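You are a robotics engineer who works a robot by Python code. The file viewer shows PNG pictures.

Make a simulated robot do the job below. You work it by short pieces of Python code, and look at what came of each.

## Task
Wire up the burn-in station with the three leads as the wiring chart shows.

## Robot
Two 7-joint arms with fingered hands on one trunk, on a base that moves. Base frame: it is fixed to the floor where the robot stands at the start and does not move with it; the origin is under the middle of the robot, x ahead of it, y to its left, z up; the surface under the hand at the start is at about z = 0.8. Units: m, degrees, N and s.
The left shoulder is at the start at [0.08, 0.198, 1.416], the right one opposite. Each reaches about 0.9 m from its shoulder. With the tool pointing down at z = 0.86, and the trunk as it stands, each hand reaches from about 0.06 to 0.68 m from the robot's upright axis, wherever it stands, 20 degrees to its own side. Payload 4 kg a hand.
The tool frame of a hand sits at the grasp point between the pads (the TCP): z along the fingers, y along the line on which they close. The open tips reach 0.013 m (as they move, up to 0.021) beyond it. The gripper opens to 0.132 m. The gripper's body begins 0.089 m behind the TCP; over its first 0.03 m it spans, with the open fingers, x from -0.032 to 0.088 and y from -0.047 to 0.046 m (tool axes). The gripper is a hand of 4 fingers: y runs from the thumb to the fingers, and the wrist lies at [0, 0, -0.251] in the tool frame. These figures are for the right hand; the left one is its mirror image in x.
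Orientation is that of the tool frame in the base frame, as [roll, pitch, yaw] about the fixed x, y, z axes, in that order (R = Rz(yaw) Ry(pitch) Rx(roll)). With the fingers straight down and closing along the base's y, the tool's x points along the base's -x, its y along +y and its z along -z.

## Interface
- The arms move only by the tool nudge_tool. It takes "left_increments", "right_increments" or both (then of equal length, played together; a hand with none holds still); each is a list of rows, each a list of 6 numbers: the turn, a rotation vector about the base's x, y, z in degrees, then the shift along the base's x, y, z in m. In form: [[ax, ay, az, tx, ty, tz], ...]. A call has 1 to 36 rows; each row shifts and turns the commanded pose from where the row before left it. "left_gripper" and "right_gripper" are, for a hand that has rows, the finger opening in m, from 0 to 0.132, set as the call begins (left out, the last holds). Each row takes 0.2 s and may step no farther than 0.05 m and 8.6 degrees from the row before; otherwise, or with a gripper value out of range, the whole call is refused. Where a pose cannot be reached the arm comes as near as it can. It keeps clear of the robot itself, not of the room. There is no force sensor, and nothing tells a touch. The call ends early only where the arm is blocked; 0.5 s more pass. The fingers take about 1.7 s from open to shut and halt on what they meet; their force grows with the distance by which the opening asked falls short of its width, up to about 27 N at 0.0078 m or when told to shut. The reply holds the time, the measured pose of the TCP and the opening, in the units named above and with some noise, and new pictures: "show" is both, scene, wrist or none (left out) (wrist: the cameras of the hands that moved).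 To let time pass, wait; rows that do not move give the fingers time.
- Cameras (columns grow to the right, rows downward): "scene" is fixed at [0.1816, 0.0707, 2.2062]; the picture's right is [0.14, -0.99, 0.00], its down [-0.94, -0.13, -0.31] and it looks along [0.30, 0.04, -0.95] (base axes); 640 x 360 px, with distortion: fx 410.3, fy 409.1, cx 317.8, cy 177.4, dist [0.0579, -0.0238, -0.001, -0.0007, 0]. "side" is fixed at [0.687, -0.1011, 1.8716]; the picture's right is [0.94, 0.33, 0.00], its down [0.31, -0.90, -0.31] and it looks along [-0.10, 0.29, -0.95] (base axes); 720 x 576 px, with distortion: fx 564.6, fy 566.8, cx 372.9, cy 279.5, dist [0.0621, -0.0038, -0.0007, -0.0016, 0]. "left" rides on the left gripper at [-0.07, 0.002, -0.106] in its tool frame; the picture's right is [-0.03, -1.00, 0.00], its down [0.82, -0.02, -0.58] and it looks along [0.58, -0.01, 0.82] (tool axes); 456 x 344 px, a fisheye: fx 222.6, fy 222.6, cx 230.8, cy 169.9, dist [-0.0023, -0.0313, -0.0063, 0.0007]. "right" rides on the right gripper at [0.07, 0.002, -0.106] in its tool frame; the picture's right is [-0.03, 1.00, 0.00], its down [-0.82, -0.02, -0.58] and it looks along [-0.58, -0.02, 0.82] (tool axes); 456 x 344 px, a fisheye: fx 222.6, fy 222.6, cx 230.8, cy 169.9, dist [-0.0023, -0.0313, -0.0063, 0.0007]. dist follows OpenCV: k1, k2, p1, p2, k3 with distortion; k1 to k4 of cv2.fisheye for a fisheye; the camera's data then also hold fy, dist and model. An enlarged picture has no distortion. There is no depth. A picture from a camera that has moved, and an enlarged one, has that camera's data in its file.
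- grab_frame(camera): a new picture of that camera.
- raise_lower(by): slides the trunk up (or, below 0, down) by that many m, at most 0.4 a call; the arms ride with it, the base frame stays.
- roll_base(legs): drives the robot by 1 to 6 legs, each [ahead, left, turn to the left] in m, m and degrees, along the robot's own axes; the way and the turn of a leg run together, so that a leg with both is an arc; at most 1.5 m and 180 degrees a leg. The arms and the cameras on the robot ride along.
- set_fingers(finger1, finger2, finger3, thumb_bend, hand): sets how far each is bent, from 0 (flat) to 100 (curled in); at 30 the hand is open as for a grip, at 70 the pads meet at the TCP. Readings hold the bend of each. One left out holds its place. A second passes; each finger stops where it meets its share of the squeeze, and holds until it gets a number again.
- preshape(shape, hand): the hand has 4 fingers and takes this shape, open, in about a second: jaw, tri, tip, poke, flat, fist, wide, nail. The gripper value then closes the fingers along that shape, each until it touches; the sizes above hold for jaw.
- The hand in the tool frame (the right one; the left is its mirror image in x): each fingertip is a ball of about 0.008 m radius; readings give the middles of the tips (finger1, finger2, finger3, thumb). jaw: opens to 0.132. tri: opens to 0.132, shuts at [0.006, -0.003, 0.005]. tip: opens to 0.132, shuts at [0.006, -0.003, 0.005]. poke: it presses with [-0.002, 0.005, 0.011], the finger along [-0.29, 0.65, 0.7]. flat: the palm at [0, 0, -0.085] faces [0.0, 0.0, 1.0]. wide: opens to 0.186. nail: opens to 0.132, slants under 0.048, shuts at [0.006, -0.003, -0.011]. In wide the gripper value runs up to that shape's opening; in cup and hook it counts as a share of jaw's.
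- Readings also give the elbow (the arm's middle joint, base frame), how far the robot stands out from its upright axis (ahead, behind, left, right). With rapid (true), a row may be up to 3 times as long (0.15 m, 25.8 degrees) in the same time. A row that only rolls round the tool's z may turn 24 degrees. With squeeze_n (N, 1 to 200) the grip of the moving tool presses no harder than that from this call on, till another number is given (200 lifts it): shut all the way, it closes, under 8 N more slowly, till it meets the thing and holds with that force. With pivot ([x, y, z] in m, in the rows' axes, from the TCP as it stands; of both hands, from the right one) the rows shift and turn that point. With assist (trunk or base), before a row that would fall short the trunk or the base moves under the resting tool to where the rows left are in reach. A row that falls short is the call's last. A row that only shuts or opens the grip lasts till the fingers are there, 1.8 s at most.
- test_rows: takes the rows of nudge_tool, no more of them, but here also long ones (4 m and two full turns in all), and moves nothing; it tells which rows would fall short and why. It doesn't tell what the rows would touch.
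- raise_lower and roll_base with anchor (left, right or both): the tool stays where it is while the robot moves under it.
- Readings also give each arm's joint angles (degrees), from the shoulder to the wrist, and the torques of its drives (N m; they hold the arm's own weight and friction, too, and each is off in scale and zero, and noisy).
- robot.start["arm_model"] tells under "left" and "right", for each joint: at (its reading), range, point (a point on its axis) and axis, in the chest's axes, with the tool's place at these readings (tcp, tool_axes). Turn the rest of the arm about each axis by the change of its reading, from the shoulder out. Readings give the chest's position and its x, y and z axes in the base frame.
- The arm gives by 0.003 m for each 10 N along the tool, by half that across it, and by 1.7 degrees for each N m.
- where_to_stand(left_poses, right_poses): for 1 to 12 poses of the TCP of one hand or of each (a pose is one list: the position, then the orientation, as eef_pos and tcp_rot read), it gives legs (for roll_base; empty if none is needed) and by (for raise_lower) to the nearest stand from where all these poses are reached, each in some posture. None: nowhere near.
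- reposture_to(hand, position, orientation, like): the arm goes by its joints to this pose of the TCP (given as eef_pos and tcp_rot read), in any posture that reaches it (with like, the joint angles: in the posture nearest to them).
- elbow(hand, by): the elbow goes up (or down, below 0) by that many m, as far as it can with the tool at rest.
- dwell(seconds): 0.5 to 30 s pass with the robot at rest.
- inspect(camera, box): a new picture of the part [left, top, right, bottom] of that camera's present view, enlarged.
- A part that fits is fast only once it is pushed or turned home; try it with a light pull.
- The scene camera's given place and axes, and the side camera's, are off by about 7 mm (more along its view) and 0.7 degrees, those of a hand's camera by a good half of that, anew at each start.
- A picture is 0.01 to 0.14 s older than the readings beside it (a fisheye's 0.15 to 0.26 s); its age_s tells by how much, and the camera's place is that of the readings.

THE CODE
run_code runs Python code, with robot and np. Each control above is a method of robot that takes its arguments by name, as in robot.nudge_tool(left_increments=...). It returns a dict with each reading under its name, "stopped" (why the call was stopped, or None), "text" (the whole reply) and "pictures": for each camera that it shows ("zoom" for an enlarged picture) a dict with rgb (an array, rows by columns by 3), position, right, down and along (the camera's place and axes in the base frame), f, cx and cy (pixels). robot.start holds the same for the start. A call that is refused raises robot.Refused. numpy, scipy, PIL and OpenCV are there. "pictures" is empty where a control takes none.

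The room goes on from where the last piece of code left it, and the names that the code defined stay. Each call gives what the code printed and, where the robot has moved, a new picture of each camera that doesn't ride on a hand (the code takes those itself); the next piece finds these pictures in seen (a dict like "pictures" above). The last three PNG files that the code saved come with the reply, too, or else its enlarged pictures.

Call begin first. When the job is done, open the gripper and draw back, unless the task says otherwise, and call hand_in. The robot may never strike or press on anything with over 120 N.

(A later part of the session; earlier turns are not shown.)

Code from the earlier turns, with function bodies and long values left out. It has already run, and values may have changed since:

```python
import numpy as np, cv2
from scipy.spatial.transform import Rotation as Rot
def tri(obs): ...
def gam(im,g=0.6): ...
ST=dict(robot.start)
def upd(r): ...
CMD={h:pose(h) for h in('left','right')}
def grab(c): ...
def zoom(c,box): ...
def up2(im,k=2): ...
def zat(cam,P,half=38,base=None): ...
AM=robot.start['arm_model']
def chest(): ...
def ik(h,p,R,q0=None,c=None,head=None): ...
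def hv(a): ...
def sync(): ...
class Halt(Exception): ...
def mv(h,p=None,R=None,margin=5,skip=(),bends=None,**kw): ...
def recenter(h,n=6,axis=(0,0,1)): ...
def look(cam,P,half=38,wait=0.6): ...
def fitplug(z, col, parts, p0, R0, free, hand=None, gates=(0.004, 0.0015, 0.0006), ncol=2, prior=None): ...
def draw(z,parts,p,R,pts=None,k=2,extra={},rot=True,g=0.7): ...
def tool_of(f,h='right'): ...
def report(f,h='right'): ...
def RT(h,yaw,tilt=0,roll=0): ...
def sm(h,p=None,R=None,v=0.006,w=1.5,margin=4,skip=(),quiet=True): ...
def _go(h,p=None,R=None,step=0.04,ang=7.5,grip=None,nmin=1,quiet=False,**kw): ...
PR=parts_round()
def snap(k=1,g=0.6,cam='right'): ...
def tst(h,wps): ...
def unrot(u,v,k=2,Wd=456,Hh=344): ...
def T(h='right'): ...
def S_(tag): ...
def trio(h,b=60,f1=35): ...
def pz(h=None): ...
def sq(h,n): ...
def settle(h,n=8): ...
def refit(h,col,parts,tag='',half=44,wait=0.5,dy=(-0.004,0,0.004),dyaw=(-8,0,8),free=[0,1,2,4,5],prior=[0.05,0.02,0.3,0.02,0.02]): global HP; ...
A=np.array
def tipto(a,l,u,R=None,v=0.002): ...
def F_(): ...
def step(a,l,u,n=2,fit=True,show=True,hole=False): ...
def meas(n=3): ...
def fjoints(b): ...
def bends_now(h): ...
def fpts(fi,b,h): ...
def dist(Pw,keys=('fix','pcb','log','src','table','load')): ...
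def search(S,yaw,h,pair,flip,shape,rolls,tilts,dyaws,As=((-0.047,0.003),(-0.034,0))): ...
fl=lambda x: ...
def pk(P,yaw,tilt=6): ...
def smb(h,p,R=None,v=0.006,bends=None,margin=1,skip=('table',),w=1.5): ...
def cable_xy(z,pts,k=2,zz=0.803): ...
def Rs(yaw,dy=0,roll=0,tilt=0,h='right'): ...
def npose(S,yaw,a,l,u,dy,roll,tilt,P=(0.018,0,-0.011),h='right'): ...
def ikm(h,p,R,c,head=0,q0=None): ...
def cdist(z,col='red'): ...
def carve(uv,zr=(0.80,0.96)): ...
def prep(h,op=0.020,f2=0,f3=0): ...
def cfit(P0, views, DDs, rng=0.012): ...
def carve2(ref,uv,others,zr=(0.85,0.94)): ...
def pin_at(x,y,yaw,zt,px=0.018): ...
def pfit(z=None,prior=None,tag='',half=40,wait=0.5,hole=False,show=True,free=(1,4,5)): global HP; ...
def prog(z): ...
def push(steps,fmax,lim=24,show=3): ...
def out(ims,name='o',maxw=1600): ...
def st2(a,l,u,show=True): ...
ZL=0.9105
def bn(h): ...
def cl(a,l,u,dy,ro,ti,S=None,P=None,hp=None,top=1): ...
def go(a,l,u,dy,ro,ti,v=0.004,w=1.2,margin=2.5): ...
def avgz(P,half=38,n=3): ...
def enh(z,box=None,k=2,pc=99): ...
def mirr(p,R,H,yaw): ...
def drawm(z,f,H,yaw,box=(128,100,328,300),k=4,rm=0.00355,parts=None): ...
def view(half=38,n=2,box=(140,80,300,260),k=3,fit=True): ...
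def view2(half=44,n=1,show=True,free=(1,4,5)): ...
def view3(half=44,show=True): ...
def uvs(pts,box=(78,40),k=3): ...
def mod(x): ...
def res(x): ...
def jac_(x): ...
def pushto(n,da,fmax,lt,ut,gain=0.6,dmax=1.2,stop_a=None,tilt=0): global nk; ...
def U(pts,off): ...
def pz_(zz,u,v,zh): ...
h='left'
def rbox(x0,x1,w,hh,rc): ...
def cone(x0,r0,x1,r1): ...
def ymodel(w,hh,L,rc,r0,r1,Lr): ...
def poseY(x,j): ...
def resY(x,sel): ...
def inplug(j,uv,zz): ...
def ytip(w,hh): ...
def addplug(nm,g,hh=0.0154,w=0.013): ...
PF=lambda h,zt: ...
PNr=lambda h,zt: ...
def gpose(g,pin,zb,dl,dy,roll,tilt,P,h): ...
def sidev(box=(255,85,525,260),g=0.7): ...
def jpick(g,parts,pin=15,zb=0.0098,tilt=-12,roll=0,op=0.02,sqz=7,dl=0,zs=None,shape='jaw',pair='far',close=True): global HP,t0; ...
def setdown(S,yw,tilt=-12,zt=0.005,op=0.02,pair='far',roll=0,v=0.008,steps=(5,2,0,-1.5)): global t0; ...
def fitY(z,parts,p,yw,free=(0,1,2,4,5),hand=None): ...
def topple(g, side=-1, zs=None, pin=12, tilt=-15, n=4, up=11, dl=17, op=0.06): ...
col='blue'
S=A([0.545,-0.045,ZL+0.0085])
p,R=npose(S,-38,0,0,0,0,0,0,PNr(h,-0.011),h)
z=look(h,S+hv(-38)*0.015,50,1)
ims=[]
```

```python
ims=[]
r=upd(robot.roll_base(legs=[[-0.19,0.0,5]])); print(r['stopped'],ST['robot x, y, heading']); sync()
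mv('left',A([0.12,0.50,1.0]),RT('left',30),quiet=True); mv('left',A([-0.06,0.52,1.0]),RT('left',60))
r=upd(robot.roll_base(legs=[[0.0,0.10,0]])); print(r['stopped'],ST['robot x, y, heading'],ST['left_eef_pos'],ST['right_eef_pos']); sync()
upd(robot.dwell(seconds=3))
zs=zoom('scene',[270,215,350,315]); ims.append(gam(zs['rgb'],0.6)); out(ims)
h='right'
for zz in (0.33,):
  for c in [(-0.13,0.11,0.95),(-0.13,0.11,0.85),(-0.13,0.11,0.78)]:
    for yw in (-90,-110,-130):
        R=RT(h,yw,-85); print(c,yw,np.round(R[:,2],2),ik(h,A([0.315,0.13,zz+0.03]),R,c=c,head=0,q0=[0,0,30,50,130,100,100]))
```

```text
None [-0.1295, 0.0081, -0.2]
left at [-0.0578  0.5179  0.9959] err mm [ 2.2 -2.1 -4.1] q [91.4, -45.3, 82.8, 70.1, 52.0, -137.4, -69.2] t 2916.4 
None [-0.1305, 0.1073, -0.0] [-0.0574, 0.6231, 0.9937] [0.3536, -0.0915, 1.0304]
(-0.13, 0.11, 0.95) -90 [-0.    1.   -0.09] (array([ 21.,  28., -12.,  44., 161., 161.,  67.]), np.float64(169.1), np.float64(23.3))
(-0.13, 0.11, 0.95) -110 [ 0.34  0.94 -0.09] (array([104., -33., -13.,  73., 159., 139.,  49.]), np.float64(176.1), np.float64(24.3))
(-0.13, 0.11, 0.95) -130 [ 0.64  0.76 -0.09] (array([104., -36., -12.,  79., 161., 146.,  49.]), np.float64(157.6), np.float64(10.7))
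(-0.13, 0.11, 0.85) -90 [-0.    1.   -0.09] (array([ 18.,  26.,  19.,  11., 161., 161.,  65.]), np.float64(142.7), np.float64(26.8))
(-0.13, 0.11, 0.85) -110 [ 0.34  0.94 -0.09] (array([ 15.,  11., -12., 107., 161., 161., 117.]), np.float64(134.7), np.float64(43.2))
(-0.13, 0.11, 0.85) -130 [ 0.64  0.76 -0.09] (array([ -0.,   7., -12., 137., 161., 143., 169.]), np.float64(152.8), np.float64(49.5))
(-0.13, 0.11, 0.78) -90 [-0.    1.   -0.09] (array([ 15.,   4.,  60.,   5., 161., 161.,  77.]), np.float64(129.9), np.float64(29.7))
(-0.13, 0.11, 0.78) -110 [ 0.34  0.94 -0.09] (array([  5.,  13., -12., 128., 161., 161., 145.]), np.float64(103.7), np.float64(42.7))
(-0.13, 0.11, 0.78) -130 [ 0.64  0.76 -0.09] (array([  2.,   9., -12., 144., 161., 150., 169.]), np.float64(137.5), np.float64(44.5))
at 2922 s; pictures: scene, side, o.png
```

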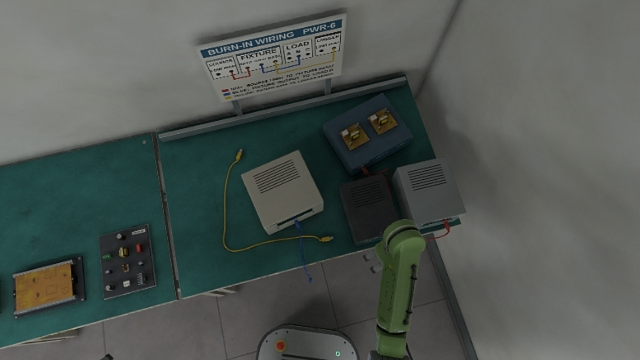

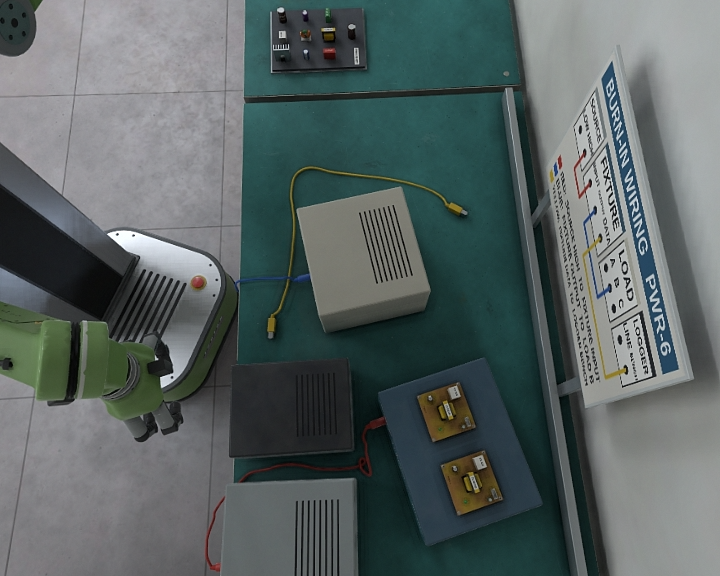

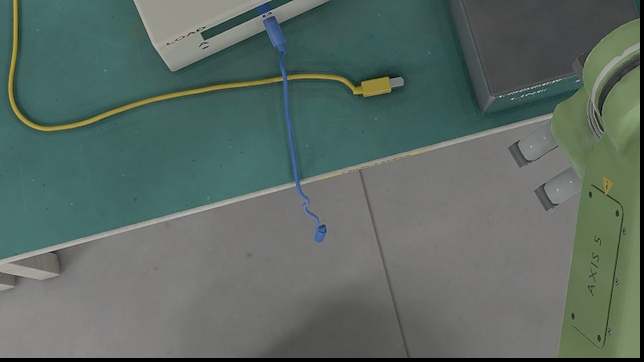

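```python
print(np.round(AM['right']['point'],3),np.round(AM['right']['axis'],2),AM['right']['at'])
rng=np.random.default_rng(0)
def ikall(h,p,R,c,head=0,n=12):
    rg=A(AM[h]['range']); o=[]
    for i in range(n):
        q,e,a=ik(h,p,R,q0=rng.uniform(rg[:,0]*0.7,rg[:,1]*0.7),c=c,head=head)
        if e<1 and a<0.5: o.append(q.astype(int).tolist())
    return o
for c in [(-0.13,0.11,0.85)]:
    for yw in (-90,-135,180,135):
        R=RT(h,yw,-85); print(c,yw,np.round(R[:,2],2),ikall(h,A([0.315,0.13,0.36]),R,c)[:4])
```

```text
[[ 0.077 -0.2    0.1  ]
 [ 0.077 -0.199  0.   ]
 [ 0.12  -0.171 -0.16 ]
 [ 0.214 -0.108 -0.289]
 [ 0.3   -0.051 -0.274]
 [ 0.451  0.051 -0.176]
 [ 0.452  0.051 -0.246]] [[ 0.    0.   -1.  ]
 [ 0.56 -0.83  0.  ]
 [ 0.56 -0.83  0.  ]
 [ 0.56 -0.83  0.  ]
 [ 0.73  0.49  0.47]
 [ 0.57  0.66 -0.5 ]
 [ 0.    0.   -1.  ]] [-33.75, 17.61, 11.37, 89.19, 105.6, 164.09, 49.36]
(-0.13, 0.11, 0.85) -90 [-0.    1.   -0.09] [[5, 6, 12, 49, -134, 113, 120], [5, 0, 48, 5, 119, -111, -2], [5, 22, -23, 69, 121, -113, 16]]
(-0.13, 0.11, 0.85) -135 [ 0.7   0.7  -0.09] [[-12, -22, 5, 86, -79, 41, 140], [-12, -28, 18, 78, 124, -42, -21], [-12, -47, 86, 5, -60, 58, 104], [-12, -45, 60, 42, 138, -48, -34]]
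(-0.13, 0.11, 0.85) 180 [ 1.   -0.   -0.09] [[-62, -17, 13, 74, 65, 73, 0], [-62, -35, 69, 19, 55, 76, 17], [-62, -32, 48, 45, 60, 74, 8], [-62, -35, 74, 11, 53, 77, 20]]
(-0.13, 0.11, 0.85) 135 [ 0.7  -0.7  -0.09] [[-64, 37, 5, 5, 63, 125, 1], [-64, 32, 4, 18, 60, 128, -7], [-64, 37, 5, 5, -29, -125, -91], [-64, 43, -23, 35, 59, 129, -10]]
at 2922 s; pictures: none, as the robot has not moved
```

```python
ims=[]
r=upd(robot.roll_base(legs=[[-0.15,0.0,0],[-0.09,0.13,0]])); print(r['stopped'],ST['robot x, y, heading'],ST['left_eef_pos'],ST['right_eef_pos']); sync()
r=upd(robot.raise_lower(by=-0.3)); sync(); print(chest()[0],ST['right_eef_pos'],ST['left_eef_pos'])
upd(robot.dwell(seconds=1))
c_=grab('right'); ims.append(up2(gam(c_['rgb'],0.6),2)[::-1,::-1])
zs=zoom('scene',[295,262,325,292]); ims.append(gam(zs['rgb'],0.6)); out(ims)
```

```text
None [-0.3745, 0.2403, -0.4] [-0.2962, 0.7529, 0.9953] [0.1109, 0.0374, 1.0309]
[-0.3701  0.2402  1.1217] [0.1112, 0.036, 0.7316] [-0.2955, 0.7504, 0.696]
at 2931 s; pictures: scene, side, o.png
```

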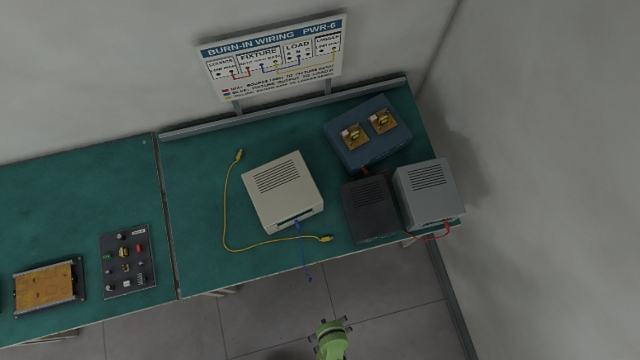

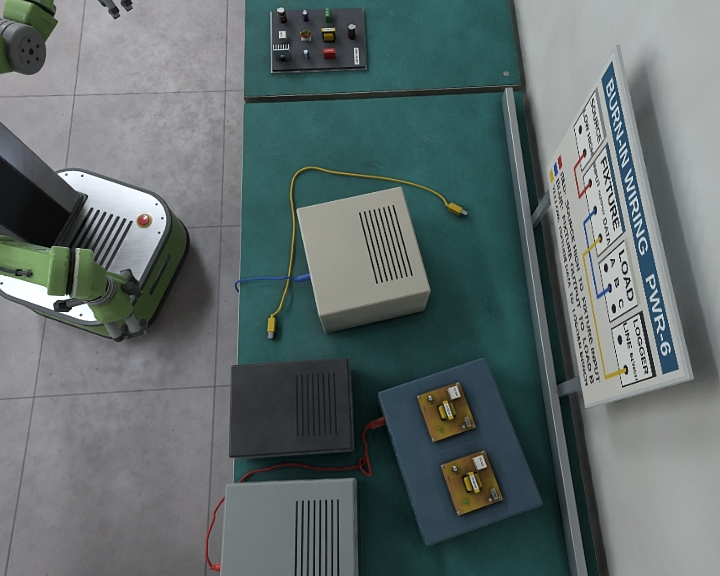

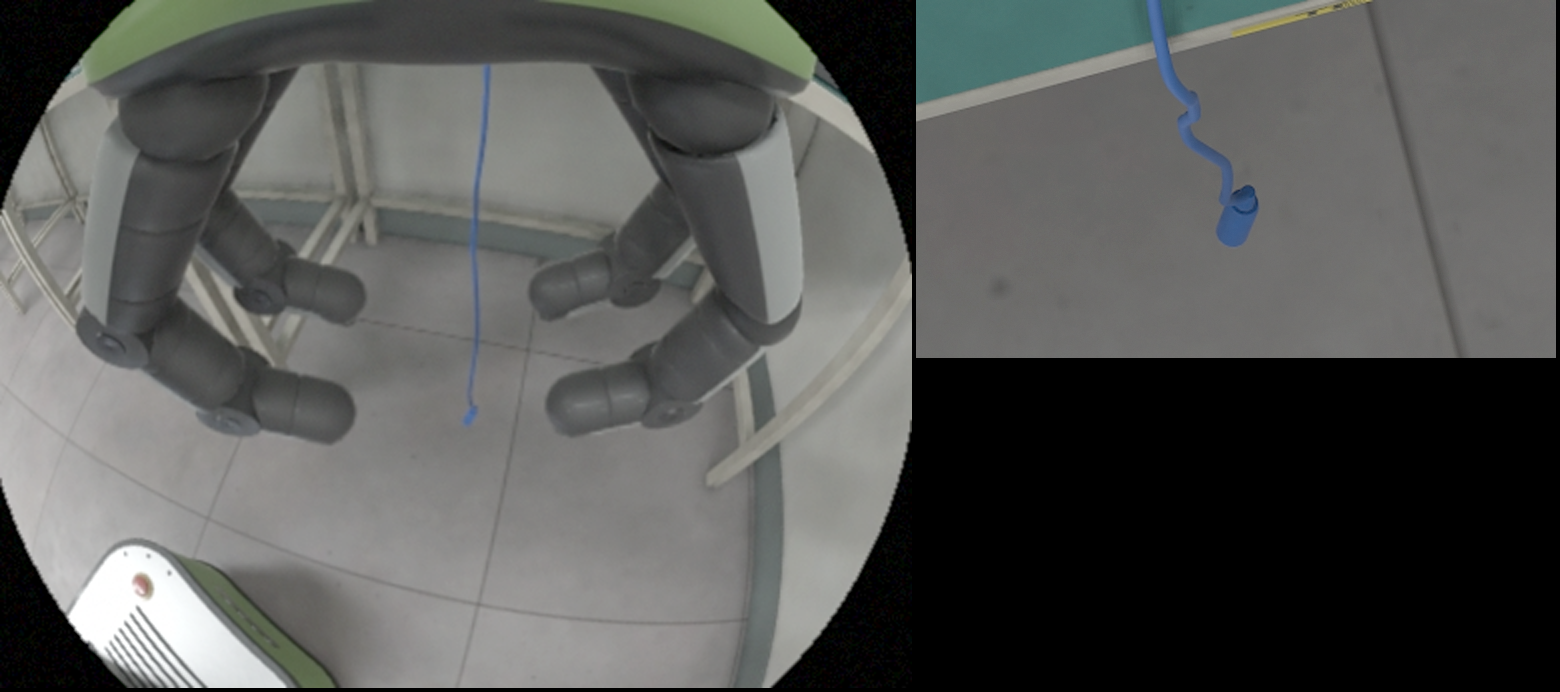

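```python
X,res_=tri([(c_,*unrot(470,415,2,456,344)),(zs,1236-916,226)]); print(X,res_)
z=zat('right',X,38,base=c_); ims=[gam(z['rgb'],0.6)[::-1,::-1]]; out(ims)
R0=CMD[h][1]; R1=RT(h,180,-85); rv=Rot.from_matrix(R1@R0.T).as_rotvec(degrees=True); print(rv,np.linalg.norm(rv),ST['right_joint angles'])
w0=CMD[h][0]-R0[:,2]*0.251; print('wrist',w0)
for cz in (0.85,0.78):
    q=ST['right_joint angles']; print(cz)
    wA=A([0.06,0.04,0.66]); wB=A([-0.02,0.09,X[2]+0.05])
    for t in np.linspace(0,1,7):
        R=Rot.from_rotvec(rv*t,degrees=True).as_matrix()@R0; w=wA+(wB-wA)*t; o=ikm(h,w+R[:,2]*0.251,R,(-0.37,0.24,cz),0,q); q=o[1]; print('  ',round(t,2),np.round(w+R[:,2]*0.251,2),o)
    print('  ',ikm(h,X+[0.01,0,0.03],R1,(-0.37,0.24,cz),0,q))
```

```text
[0.3005 0.1261 0.2806] [0.0035 0.0035]
[-101.3775  -33.3491  110.5671] 153.67055564028732 [0.6, -14.9, 67.5, 62.2, 115.2, 153.7, -12.0]
wrist [0.1114 0.035  0.9826]
0.85
   0.0 [0.06 0.04 0.41] (23, [0, -29, 68, 70, 126, 140, 0], 0.0)
   0.17 [ 0.08 -0.02  0.37] (41, [-1, -22, 44, 84, 122, 122, -9], 0.0)
   0.33 [ 0.12 -0.06  0.34] (42, [-3, -12, 18, 96, 122, 98, -12], 0.0)
   0.5 [ 0.16 -0.07  0.34] (44, [-4, -17, 24, 84, 120, 69, -8], 0.0)
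   0.67 [ 0.2  -0.04  0.34] (44, [-6, -15, 19, 77, 108, 44, 0], 0.0)
   0.83 [0.23 0.01 0.33] (44, [-8, -13, 19, 64, 70, 28, 29], 0.0)
   1.0 [0.23 0.09 0.31] (44, [-10, -9, 19, 47, 13, 34, 63], 0.0)
   (30, [-14, 16, 5, 32, 14, 40, 60], 0.0)
0.78
   0.0 [0.06 0.04 0.41] (9, [0, -34, 86, 63, 115, 153, -11], 0.0)
   0.17 [ 0.08 -0.02  0.37] (30, [-1, -28, 62, 80, 114, 134, -19], 0.0)
   0.33 [ 0.12 -0.06  0.34] (44, [-3, -21, 40, 92, 117, 109, -22], 0.0)
   0.5 [ 0.16 -0.07  0.34] (44, [-4, -19, 28, 94, 120, 80, -21], 0.0)
   0.67 [ 0.2  -0.04  0.34] (46, [-6, -19, 23, 89, 117, 53, -18], 0.0)
   0.83 [0.23 0.01 0.33] (44, [-8, -18, 19, 83, 101, 29, -5], 0.0)
   1.0 [0.23 0.09 0.31] (44, [-10, -17, 19, 71, 37, 18, 46], 0.0)
   (44, [-14, -1, 19, 53, 40, 22, 41], 0.0)
at 2931 s; pictures: o.png
```

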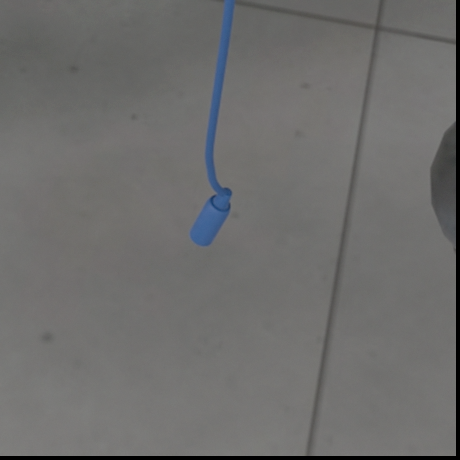

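```python
ims=[]
r=upd(robot.raise_lower(by=-0.25)); sync(); print(chest()[0],ST['right_eef_pos'],ST['left_eef_pos'],ST['right_joint angles'])
ZH=[]
for p,R in [(A([0.20,0.05,0.36]),RT(h,37,10)),(A([0.24,0.02,0.34]),RT(h,62,12))]:
    print(tst(h,[(p,R)])); mv(h,p,R,quiet=True); recenter(h,2); z=look(h,X,38,0.8); ZH.append(z); ims.append(up2(gam(z['rgb'],0.6)[::-1,::-1],2))
out(ims,maxw=1900)
```

```text
[-0.3704  0.2388  0.8741] [0.1113, 0.0357, 0.4807] [-0.2956, 0.7498, 0.4474] [0.5, -14.6, 66.7, 62.8, 115.3, 153.7, -11.9]
every row is in reach
recenter [ 0.3  0.8 -1.4] [-0.14 -0.23  0.16] sd [0.4 0.9 0.8]
every row is in reach
recenter [0.4 0.3 0.2] [ 0.09  0.17 -0.06] sd [0.3 0.7 0.1]
at 2944 s; pictures: scene, side, o.png
```

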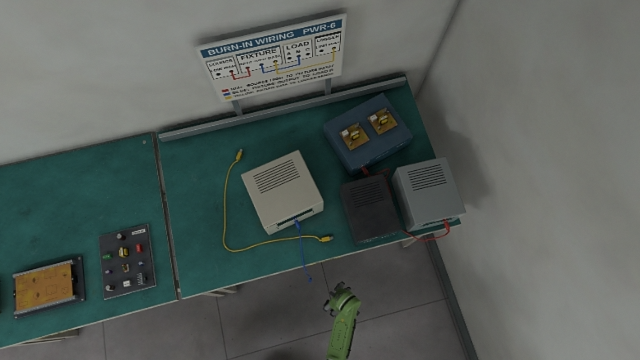

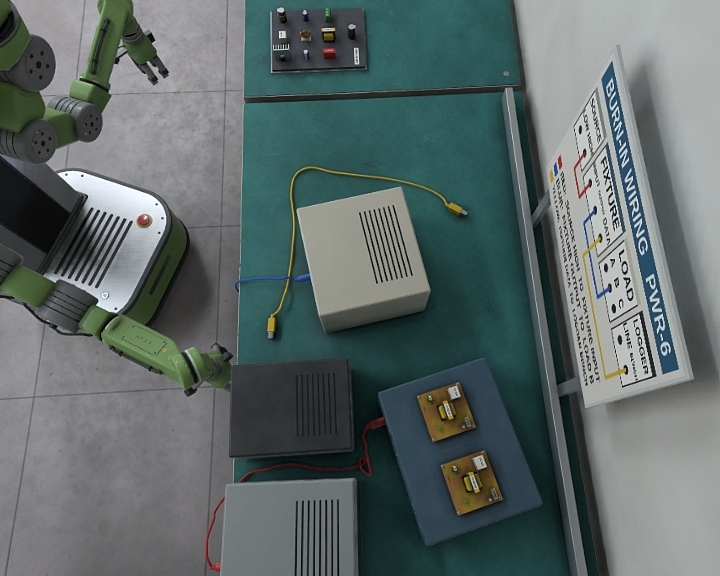

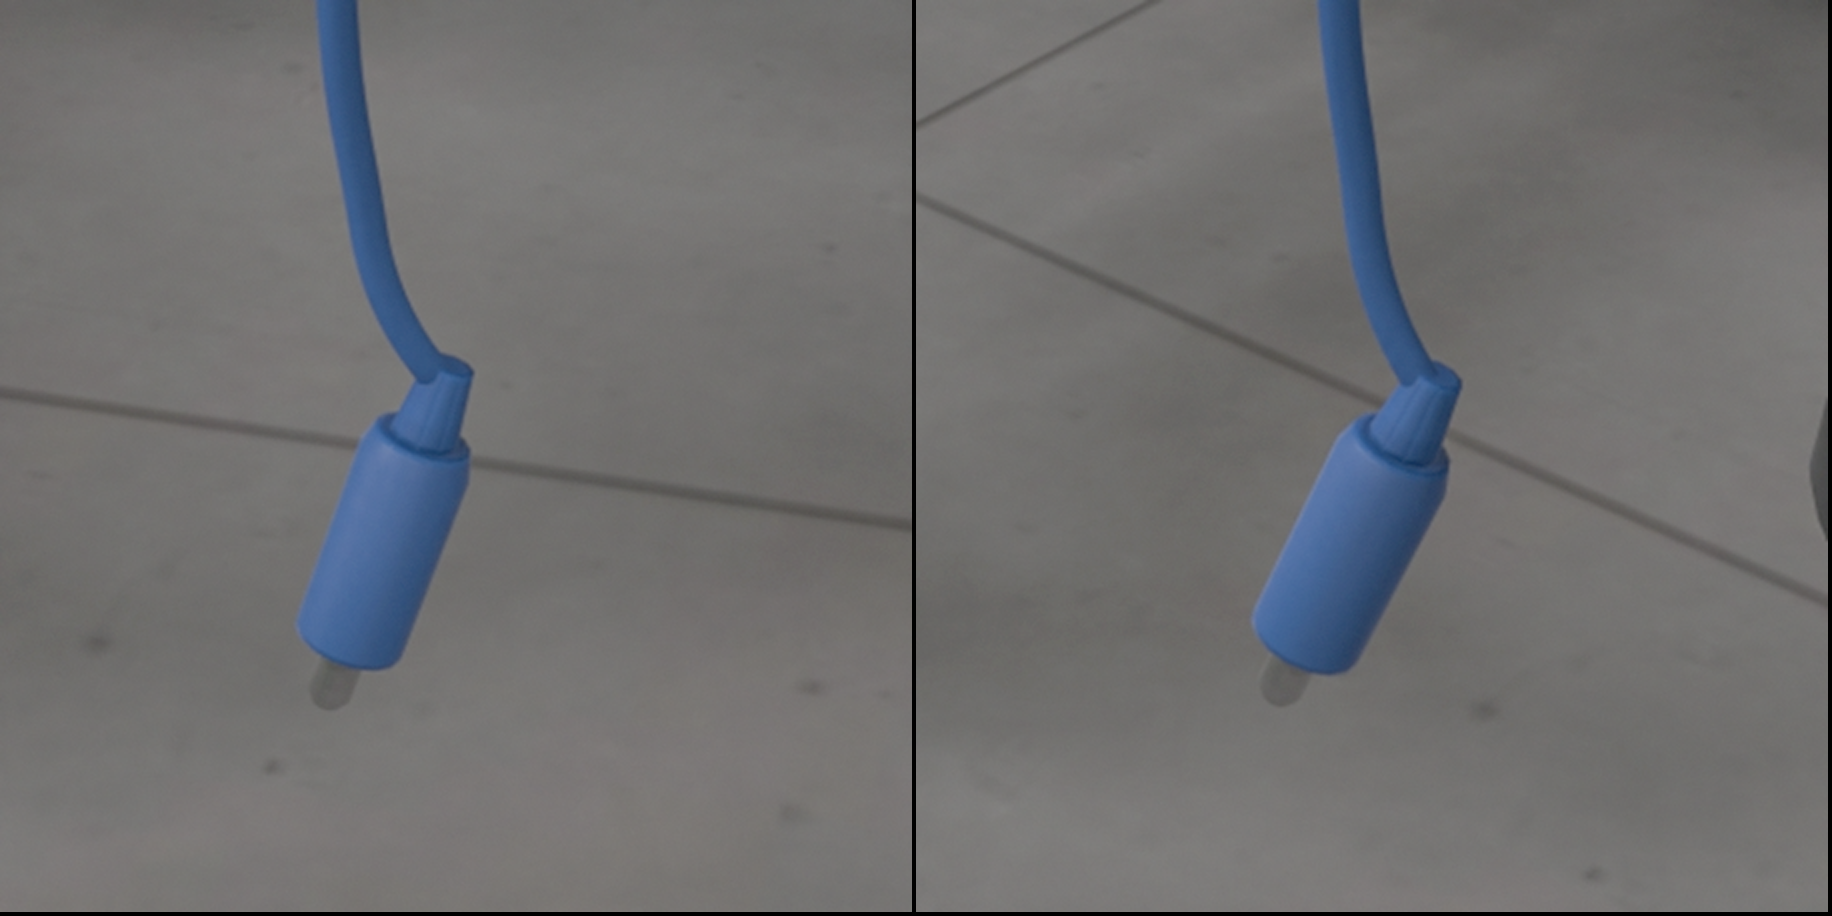

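```python
ims=[]
def tri2(a,b): return tri([(ZH[0],*unrot(*a,2,456,456)),(ZH[1],*unrot(*b,2,456,456))])
Ptip,e1=tri2((330,698),(365,695)); Pend,e2=tri2((455,366),(527,377)); Pst,e3=tri2((388,300),(466,305))
ax=(Ptip-Pend)/np.linalg.norm(Ptip-Pend); print(Ptip,Pend,np.linalg.norm(Ptip-Pend),ax,e1,e2,e3,'stub',(Pst-Pend)/np.linalg.norm(Pst-Pend))
def Rax(a,up):
    zc=up-a*(a@up); zc/=np.linalg.norm(zc); return np.c_[a,np.cross(zc,a),zc]
Rh=Rax(ax,A([-1.,0,0])); ph=Pend+ax*0.0364
for z in ZH:
    f=fitplug(z,col,PR,ph,Rh,[0,1,2,4,5],hand=h,prior=[0.02]*5); print(np.round(f['p'],4),np.round(f['R'][:,0],3),f['n'],round(f['rms'],2)); ims.append(draw(z,PR,f['p'],f['R'],None,k=1))
out(ims)
```

```text
[0.2983 0.1426 0.2397] [0.3149 0.136  0.2805] 0.04453070404822168 [-0.3731  0.1476 -0.916 ] [0. 0.] [0. 0.] [0.0008 0.0008] stub [-0.3295  0.6371  0.6968]
[0.3022 0.1428 0.2454] [-0.42   0.115 -0.9  ] 266 0.1
[0.3013 0.1425 0.2466] [-0.381  0.136 -0.914] 262 0.09
at 2944 s; pictures: o.png
```

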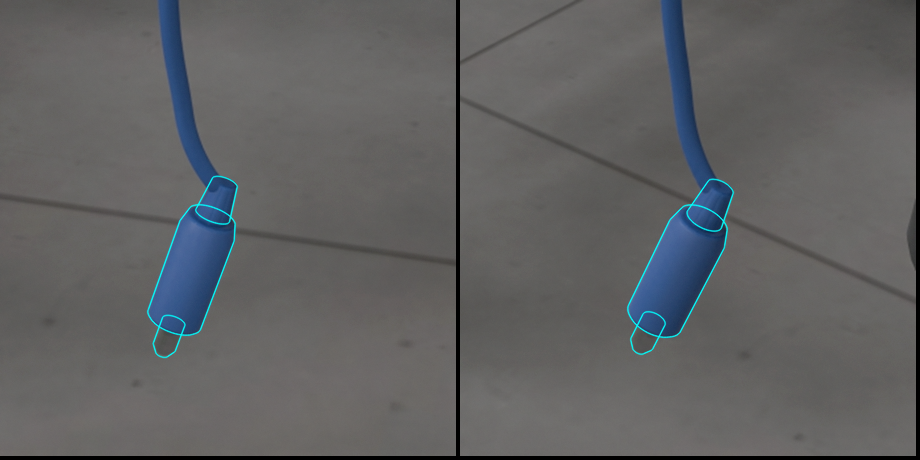

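```python
gH=dict(p=(f['p']+ph)/2,R=Rax(ax,-hv(-20)))
def hpose(g,pin,tilt,P,h,up=None):
    Rp=g['R'] if up is None else Rax(g['R'][:,0],up); R=Rp@Rot.from_euler('y',-tilt,degrees=True).as_matrix()@RT(h,0); return g['p']-Rp[:,0]*pin-R@P,R
PFn=A([-0.018,0,-0.0105])
p1,R1=hpose(gH,0.0325,-12,PFn,h); print(p1,np.round(R1,2))
pre=p1-R1[:,2]*0.09
p0,R0=A([0.13,0.02,0.36]),RT(h,62,12); rv=Rot.from_matrix(R1@R0.T).as_rotvec(degrees=True); print(np.linalg.norm(rv))
w0=p0-R0[:,2]*0.251; w1=pre-R1[:,2]*0.251; print(w0,w1)
wps=[]; q=ST['right_joint angles']
for t in np.linspace(0,1,7):
    R=Rot.from_rotvec(rv*t,degrees=True).as_matrix()@R0; p=p0+(pre-p0)*t; wps.append((p,R)); o=ikm(h,p,R,chest()[0],0,q); q=o[1]; print(np.round(p,2),np.round(p-R[:,2]*0.251,2),o)
print(tst(h,wps+[(p1,R1)]))
```

```text
[0.3264 0.1322 0.2922] [[ 0.19 -0.34  0.92]
 [-0.08 -0.94 -0.33]
 [ 0.98 -0.01 -0.2 ]]
124.49080121810583
[ 0.1055 -0.0261  0.6055] [0.0123 0.2456 0.361 ]
[0.13 0.02 0.36] [ 0.11 -0.03  0.61] (19, [10, 7, 8, 92, 145, 130, -25], 0.0)
[0.15 0.04 0.35] [0.1  0.06 0.6 ] (26, [-2, 4, 11, 91, 137, 117, -23], 0.0)
[0.17 0.07 0.34] [0.09 0.13 0.57] (35, [-13, 1, 15, 85, 129, 104, -20], 0.0)
[0.19 0.09 0.34] [0.07 0.19 0.53] (44, [-23, -2, 19, 75, 118, 90, -14], 0.0)
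[0.21 0.11 0.33] [0.04 0.23 0.48] (44, [-30, -1, 19, 64, 105, 77, -7], 0.0)
[0.22 0.14 0.32] [0.02 0.25 0.42] (44, [-34, 2, 19, 48, 87, 67, 4], 0.0)
[0.24 0.16 0.31] [0.01 0.25 0.36] (32, [-34, 14, 7, 35, 62, 63, 18], 0.0)
right hand would fall short: row 8 (row 8: the arm is stretched; short by 0.05 m and 0.0 degrees; the last pose is in reach with the trunk moved by -0.15 m; with assist the robot looks for a place from which the rows are in reach)
at 2944 s; pictures: scene, side
```

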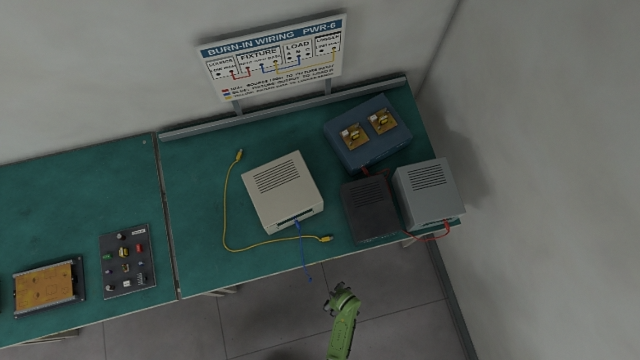

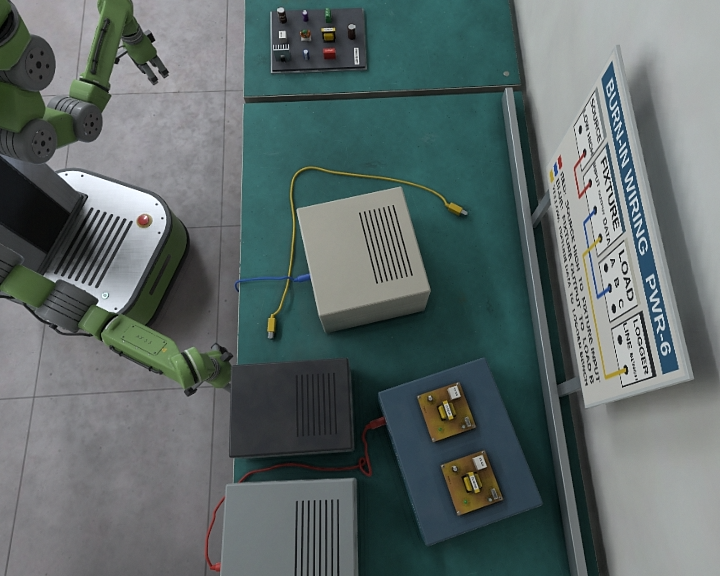

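```python
ims=[]
upd(robot.nudge_tool(right_increments=[[0]*6],right_gripper=0.047,squeeze_n=200))
for i,(p,R) in enumerate(wps):
    r=_go(h,p,R,ang=5,quiet=True)
    if r['bad']: raise Halt('bad')
    if i==3: upd(robot.raise_lower(by=-0.11,anchor='right')); sync(); print(chest()[0])
print(ST['right_joint angles'],chest()[0],tst(h,[(p1,R1)]))
recenter(h,4)
z=look(h,gH['p']-gH['R'][:,0]*0.018,38,0.6); f=fitplug(z,col,PR,gH['p'],gH['R'],[0,1,2,4,5],hand=h,prior=[0.02,0.02,0.1,0.02,0.02]); print(np.round(f['p'],4),np.round(f['R'][:,0],3),f['n'],round(f['rms'],2))
ims.append(draw(z,PR,f['p'],f['R'],None,k=1)); ims.append(snap(1)); out(ims)
```

```text
[-0.3692  0.239   0.7692]
[-34.4, -3.9, 20.5, 64.2, 81.0, 61.8, -13.4] [-0.3702  0.2394  0.7617] every row is in reach
recenter [-0.5  1.1 -1.1] [-0.19  0.09  0.3 ] sd [0.6 0.6 1. ]
[0.3005 0.1414 0.2448] [-0.452  0.173 -0.875] 412 0.1
at 2962 s; pictures: scene, side, o.png
```

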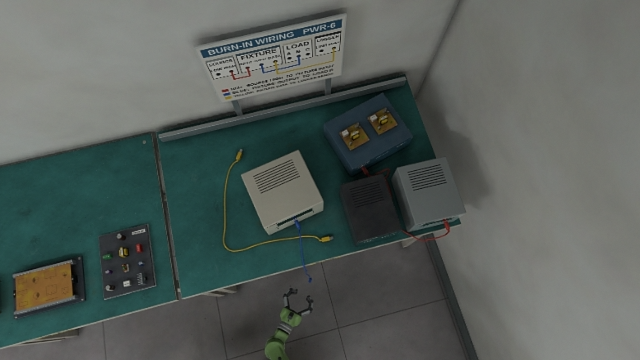

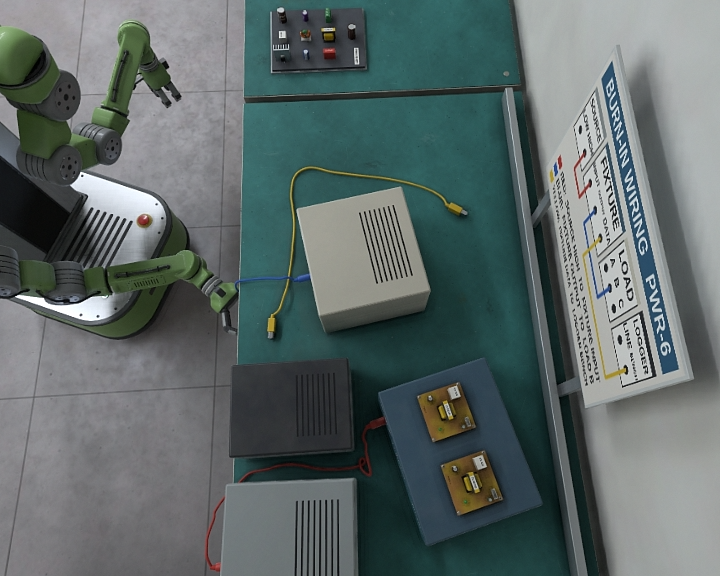

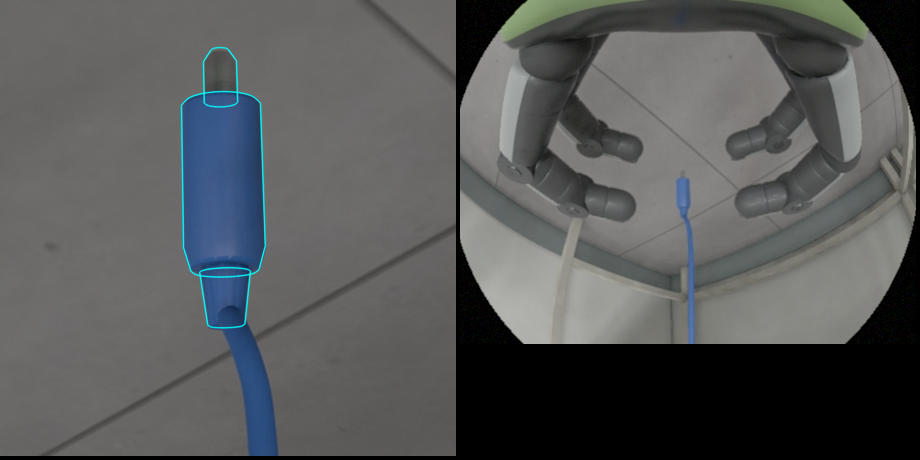

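```python
ims=[]
ax=A([-0.395,0.15,-0.906]); ax/=np.linalg.norm(ax); gH['R']=Rax(ax,-hv(-20))
for d in (0.035,0.010,0.0,0.0):
    p1,R1=hpose(gH,0.0325,-12,PFn,h); sm(h,p1-R1[:,2]*d,R1,v=0.005)
    if d==0.010: recenter(h,2,axis=-R1[:,2])
    z=look(h,gH['p']-gH['R'][:,0]*0.018,44,0.6); f=fitplug(z,col,PR,gH['p'],gH['R'],[0,1,2,4,5],hand=h,prior=[0.02,0.02,0.05,0.1,0.05]); report(f,h); gH['p']=f['p']
    nk_=CMD[h][1].T@(f['p']-f['R'][:,0]*0.0325-CMD[h][0]); print('   neck in tool',np.round(nk_*1000,1))
HP=tool_of(f,h)
ims.append(draw(z,PR,f['p'],f['R'],None,k=1)); ims.append(snap(1)); out(ims)
```

```text
in tool: front mm [-51.41   1.25  15.91] axis [-0.968 -0.001 -0.25 ] pitch(up+) 14.5 n 437 rms 0.08
   neck in tool [-19.9   1.3  24. ]
recenter [ 0.5 -0.7 -0.2] [-0.28 -0.49 -0.38] sd [0.2 0.2 0.4]
  in tool: front mm [-50.16   0.02  -5.26] axis [-0.975 -0.003 -0.224] pitch(up+) 12.9 n 467 rms 0.08
   neck in tool [-18.5   0.1   2. ]
  in tool: front mm [-48.6    0.07 -18.18] axis [-0.975 -0.002 -0.221] pitch(up+) 12.8 n 489 rms 0.09
   neck in tool [-16.9   0.1 -11. ]
  in tool: front mm [-50.63   0.17 -16.78] axis [-0.976 -0.002 -0.22 ] pitch(up+) 12.7 n 480 rms 0.09
   neck in tool [-18.9   0.2  -9.6]
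at 2975 s; pictures: scene, side, o.png
```

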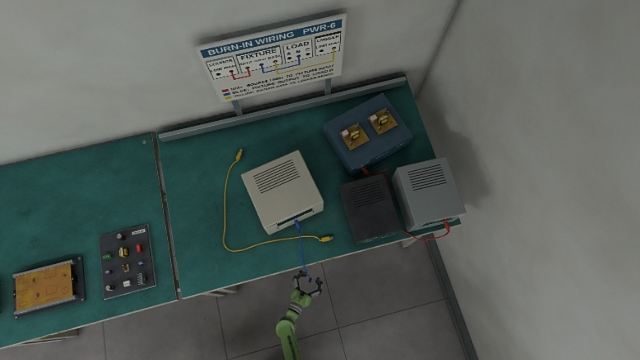

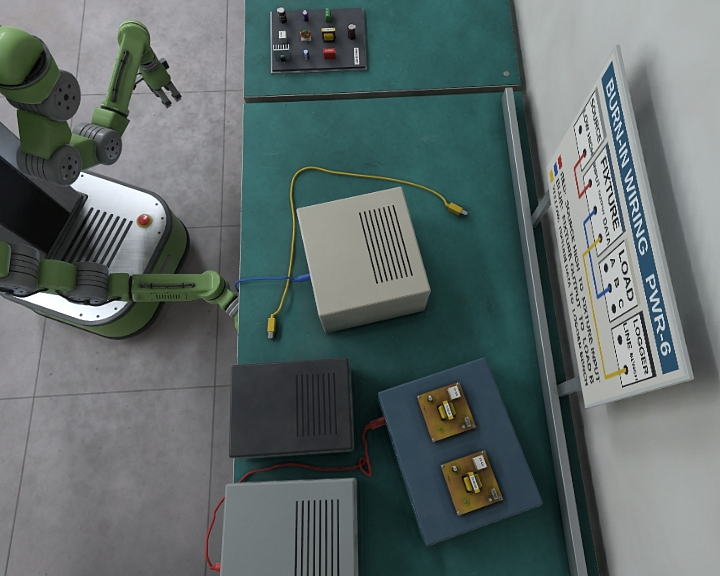

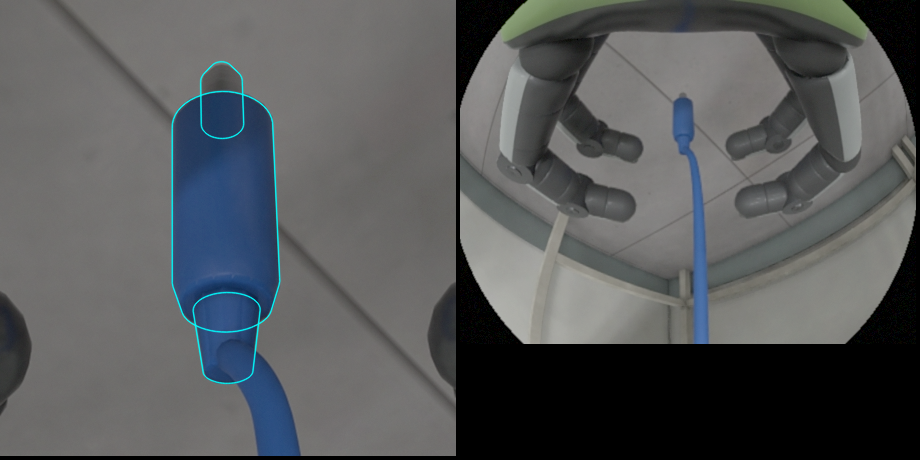

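```python
ims=[]
upd(robot.nudge_tool(right_increments=[[0]*6],right_gripper=0.018,squeeze_n=6)); print(settle(h))
for i in range(3):
    z=look(h,gH['p']-gH['R'][:,0]*0.018,44,0.6); f=fitplug(z,col,PR,gH['p'],gH['R'],[0,1,2,4,5],hand=h,prior=[0.02,0.02,0.05,0.1,0.05]); gH['p']=f['p']
    nk_=CMD[h][1].T@(f['p']-f['R'][:,0]*0.0325-CMD[h][0]); e=nk_-A([-0.018,0,-0.011]); print('neck in tool',np.round(nk_*1000,1),f['n'])
    if np.abs(e).max()<0.0008: break
    _go(h,CMD[h][0]+CMD[h][1]@e*0.7,nmin=2,quiet=True)
HP=tool_of(f,h); ims.append(draw(z,PR,f['p'],f['R'],None,k=1))
upd(robot.nudge_tool(right_increments=[[0]*6],right_gripper=0.0,squeeze_n=6)); print(settle(h))
z,f=refit(h,col,PR,'shut',dy=(0,),dyaw=(0,)); ims.append(snap(1)); out(ims)
```

```text
[[18.4, 15.4, -10.6], [-18.5, 17.1, -10.7], [-18.0, -16.2, -11.3], [17.7, -17.3, -10.6]]
neck in tool [-18.9   0.2  -9.2] 478
neck in tool [-18.6   0.4 -10.8] 481
[[18.1, 4.8, -11.9], [-18.4, 5.7, -11.8], [-18.0, -6.5, -12.7], [18.5, -7.3, -11.8]]
shut  in tool: front mm [-59.23  -3.91 -21.91] axis [-0.48  -0.014 -0.877] pitch(up+) 61.3 n 131 rms 0.14
     pz (np.float64(53.5), np.float64(86.0)) tips [[-18.4, 5.7, -11.8], [-18.0, -6.5, -12.7]]
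at 2983 s; pictures: scene, side, o.png
```

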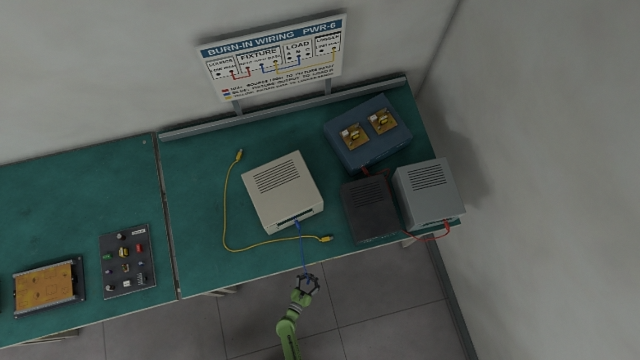

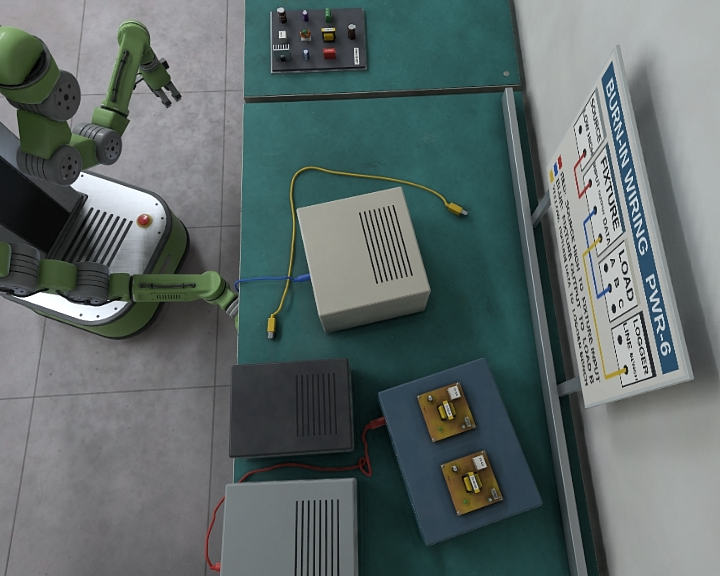

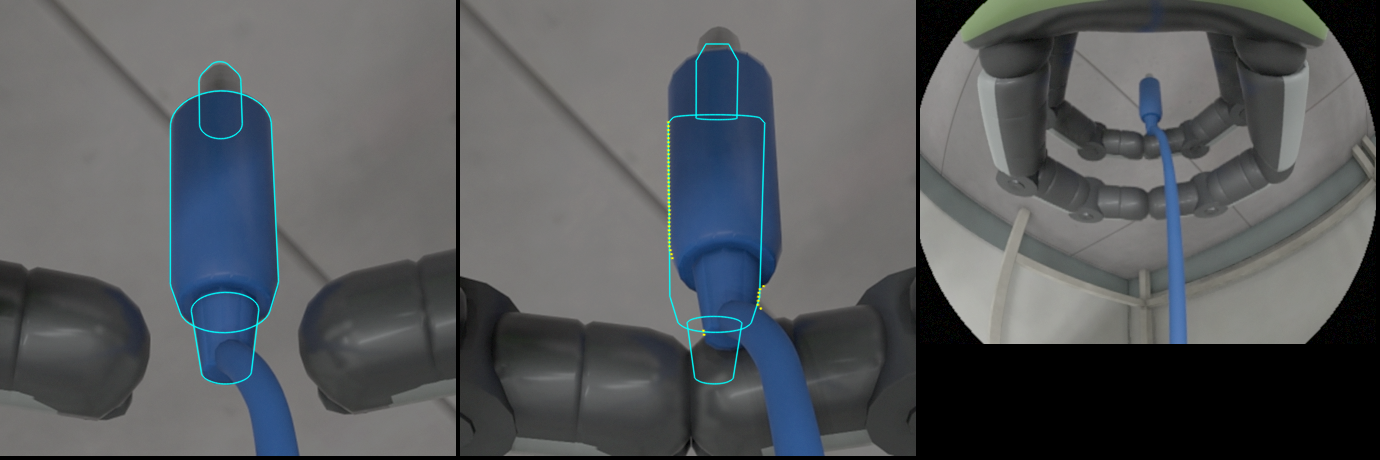

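```python
ims=[]
upd(robot.nudge_tool(right_increments=[[0]*6],right_gripper=0.024,squeeze_n=6)); print(settle(h)); upd(robot.dwell(seconds=4))
def servo_neck(target,n=4,parts=None,pin=0.0325,tol=0.0007):
    global HP
    parts=parts or PR
    for i in range(n):
        z=look(h,gH['p']-gH['R'][:,0]*0.018,44,0.6); f=fitplug(z,col,parts,gH['p'],gH['R'],[0,1,2,4,5],hand=h,prior=[0.02,0.02,0.05,0.1,0.05]); gH['p']=f['p']
        nk_=CMD[h][1].T@(f['p']-f['R'][:,0]*pin-CMD[h][0]); e=nk_-A(target); print('neck in tool',np.round(nk_*1000,1),f['n'],round(f['rms'],2))
        if np.abs(e).max()<tol or i==n-1: break
        _go(h,CMD[h][0]+CMD[h][1]@e*0.8,nmin=2,quiet=True)
    HP=tool_of(f,h); ims.append(draw(z,parts,f['p'],f['R'],None,k=1)); return f
f=servo_neck([-0.018,0,-0.008])
upd(robot.nudge_tool(right_increments=[[0]*6],right_gripper=0.0145,squeeze_n=6)); print(settle(h))
f=servo_neck([-0.018,0,-0.008],n=3); out(ims)
```

```text
[[18.0, 20.3, -10.7], [-18.0, 19.9, -10.8], [-18.0, -20.0, -10.8], [18.5, -21.0, -10.9]]
neck in tool [-19.   -1.8 -10.7] 480 0.08
neck in tool [-17.4  -0.3  -9.6] 485 0.08
neck in tool [-17.4   0.4  -8.2] 481 0.08
[[18.1, 15.5, -11.4], [-18.5, 14.8, -10.7], [-17.8, -15.3, -10.7], [18.4, -15.4, -10.4]]
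neck in tool [-17.2   0.4  -6.1] 447 0.08
neck in tool [-18.   -0.7  -7.3] 479 0.09
at 2998 s; pictures: scene, side, o.png
```

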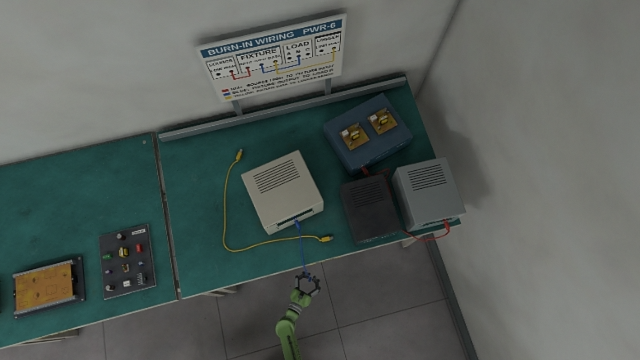

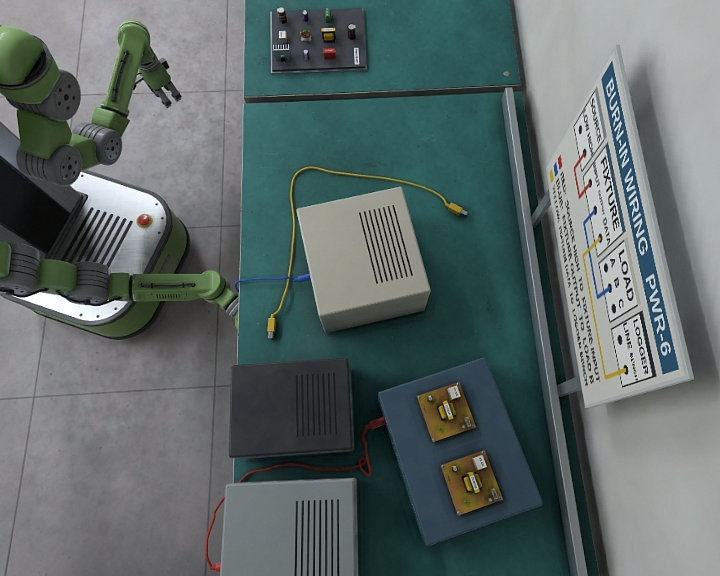

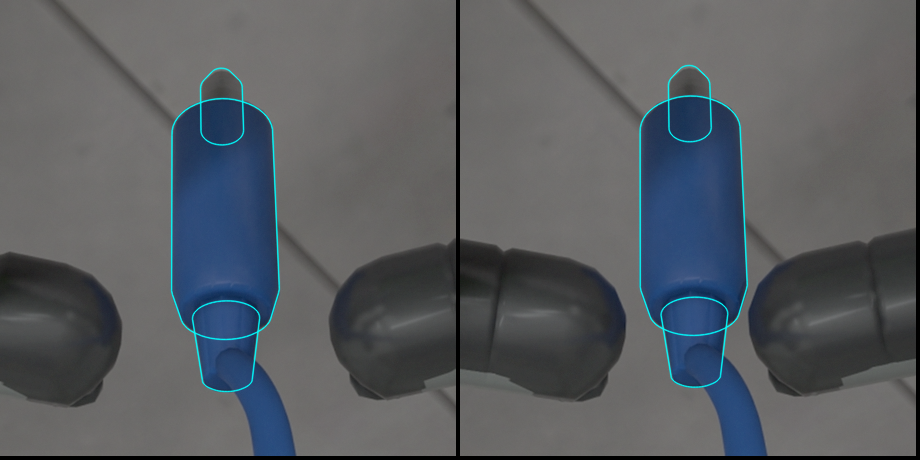

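```python
ims=[]
for op in (0.0105,0.007,0.0):
    upd(robot.nudge_tool(right_increments=[[0]*6],right_gripper=op,squeeze_n=6)); print(op,settle(h))
    z=look(h,gH['p']-gH['R'][:,0]*0.018,44,0.5); f=fitplug(z,col,PR,gH['p'],gH['R'],[0,1,2,4,5],hand=h,prior=[0.02,0.02,0.05,0.1,0.05]); report(f,h)
    nk_=CMD[h][1].T@(f['p']-f['R'][:,0]*0.0325-CMD[h][0]); print('   neck',np.round(nk_*1000,1)); ims.append(draw(z,PR,f['p'],f['R'],None,k=1))
    if f['rms']<0.2 and f['n']>200: gH['p']=f['p']; HP=tool_of(f,h)
    if nk_[2]<-0.0125: break
out(ims)
```

```text
0.0105 [[17.3, 12.3, -10.6], [-17.9, 13.1, -10.8], [-17.9, -13.0, -11.2], [17.9, -13.1, -11.3]]
  in tool: front mm [-50.32  -0.96 -14.49] axis [-0.971 -0.062 -0.232] pitch(up+) 13.4 n 382 rms 0.08
   neck [-18.8   1.1  -7. ]
0.007 [[17.9, 10.9, -10.6], [-18.5, 12.0, -10.5], [-18.5, -13.0, -10.8], [18.0, -12.4, -11.1]]
  in tool: front mm [-51.91  -0.31 -14.79] axis [-0.97  -0.024 -0.241] pitch(up+) 14.0 n 377 rms 0.08
   neck [-20.4   0.5  -6.9]
0.0 [[18.4, 6.0, -10.7], [-17.7, 9.4, -10.4], [-18.2, -8.7, -11.3], [18.8, -5.6, -11.4]]
  in tool: front mm [-52.72   0.23 -14.14] axis [-0.971 -0.009 -0.238] pitch(up+) 13.8 n 296 rms 0.07
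   neck [-21.2   0.5  -6.4]
at 3007 s; pictures: scene, side, o.png
```

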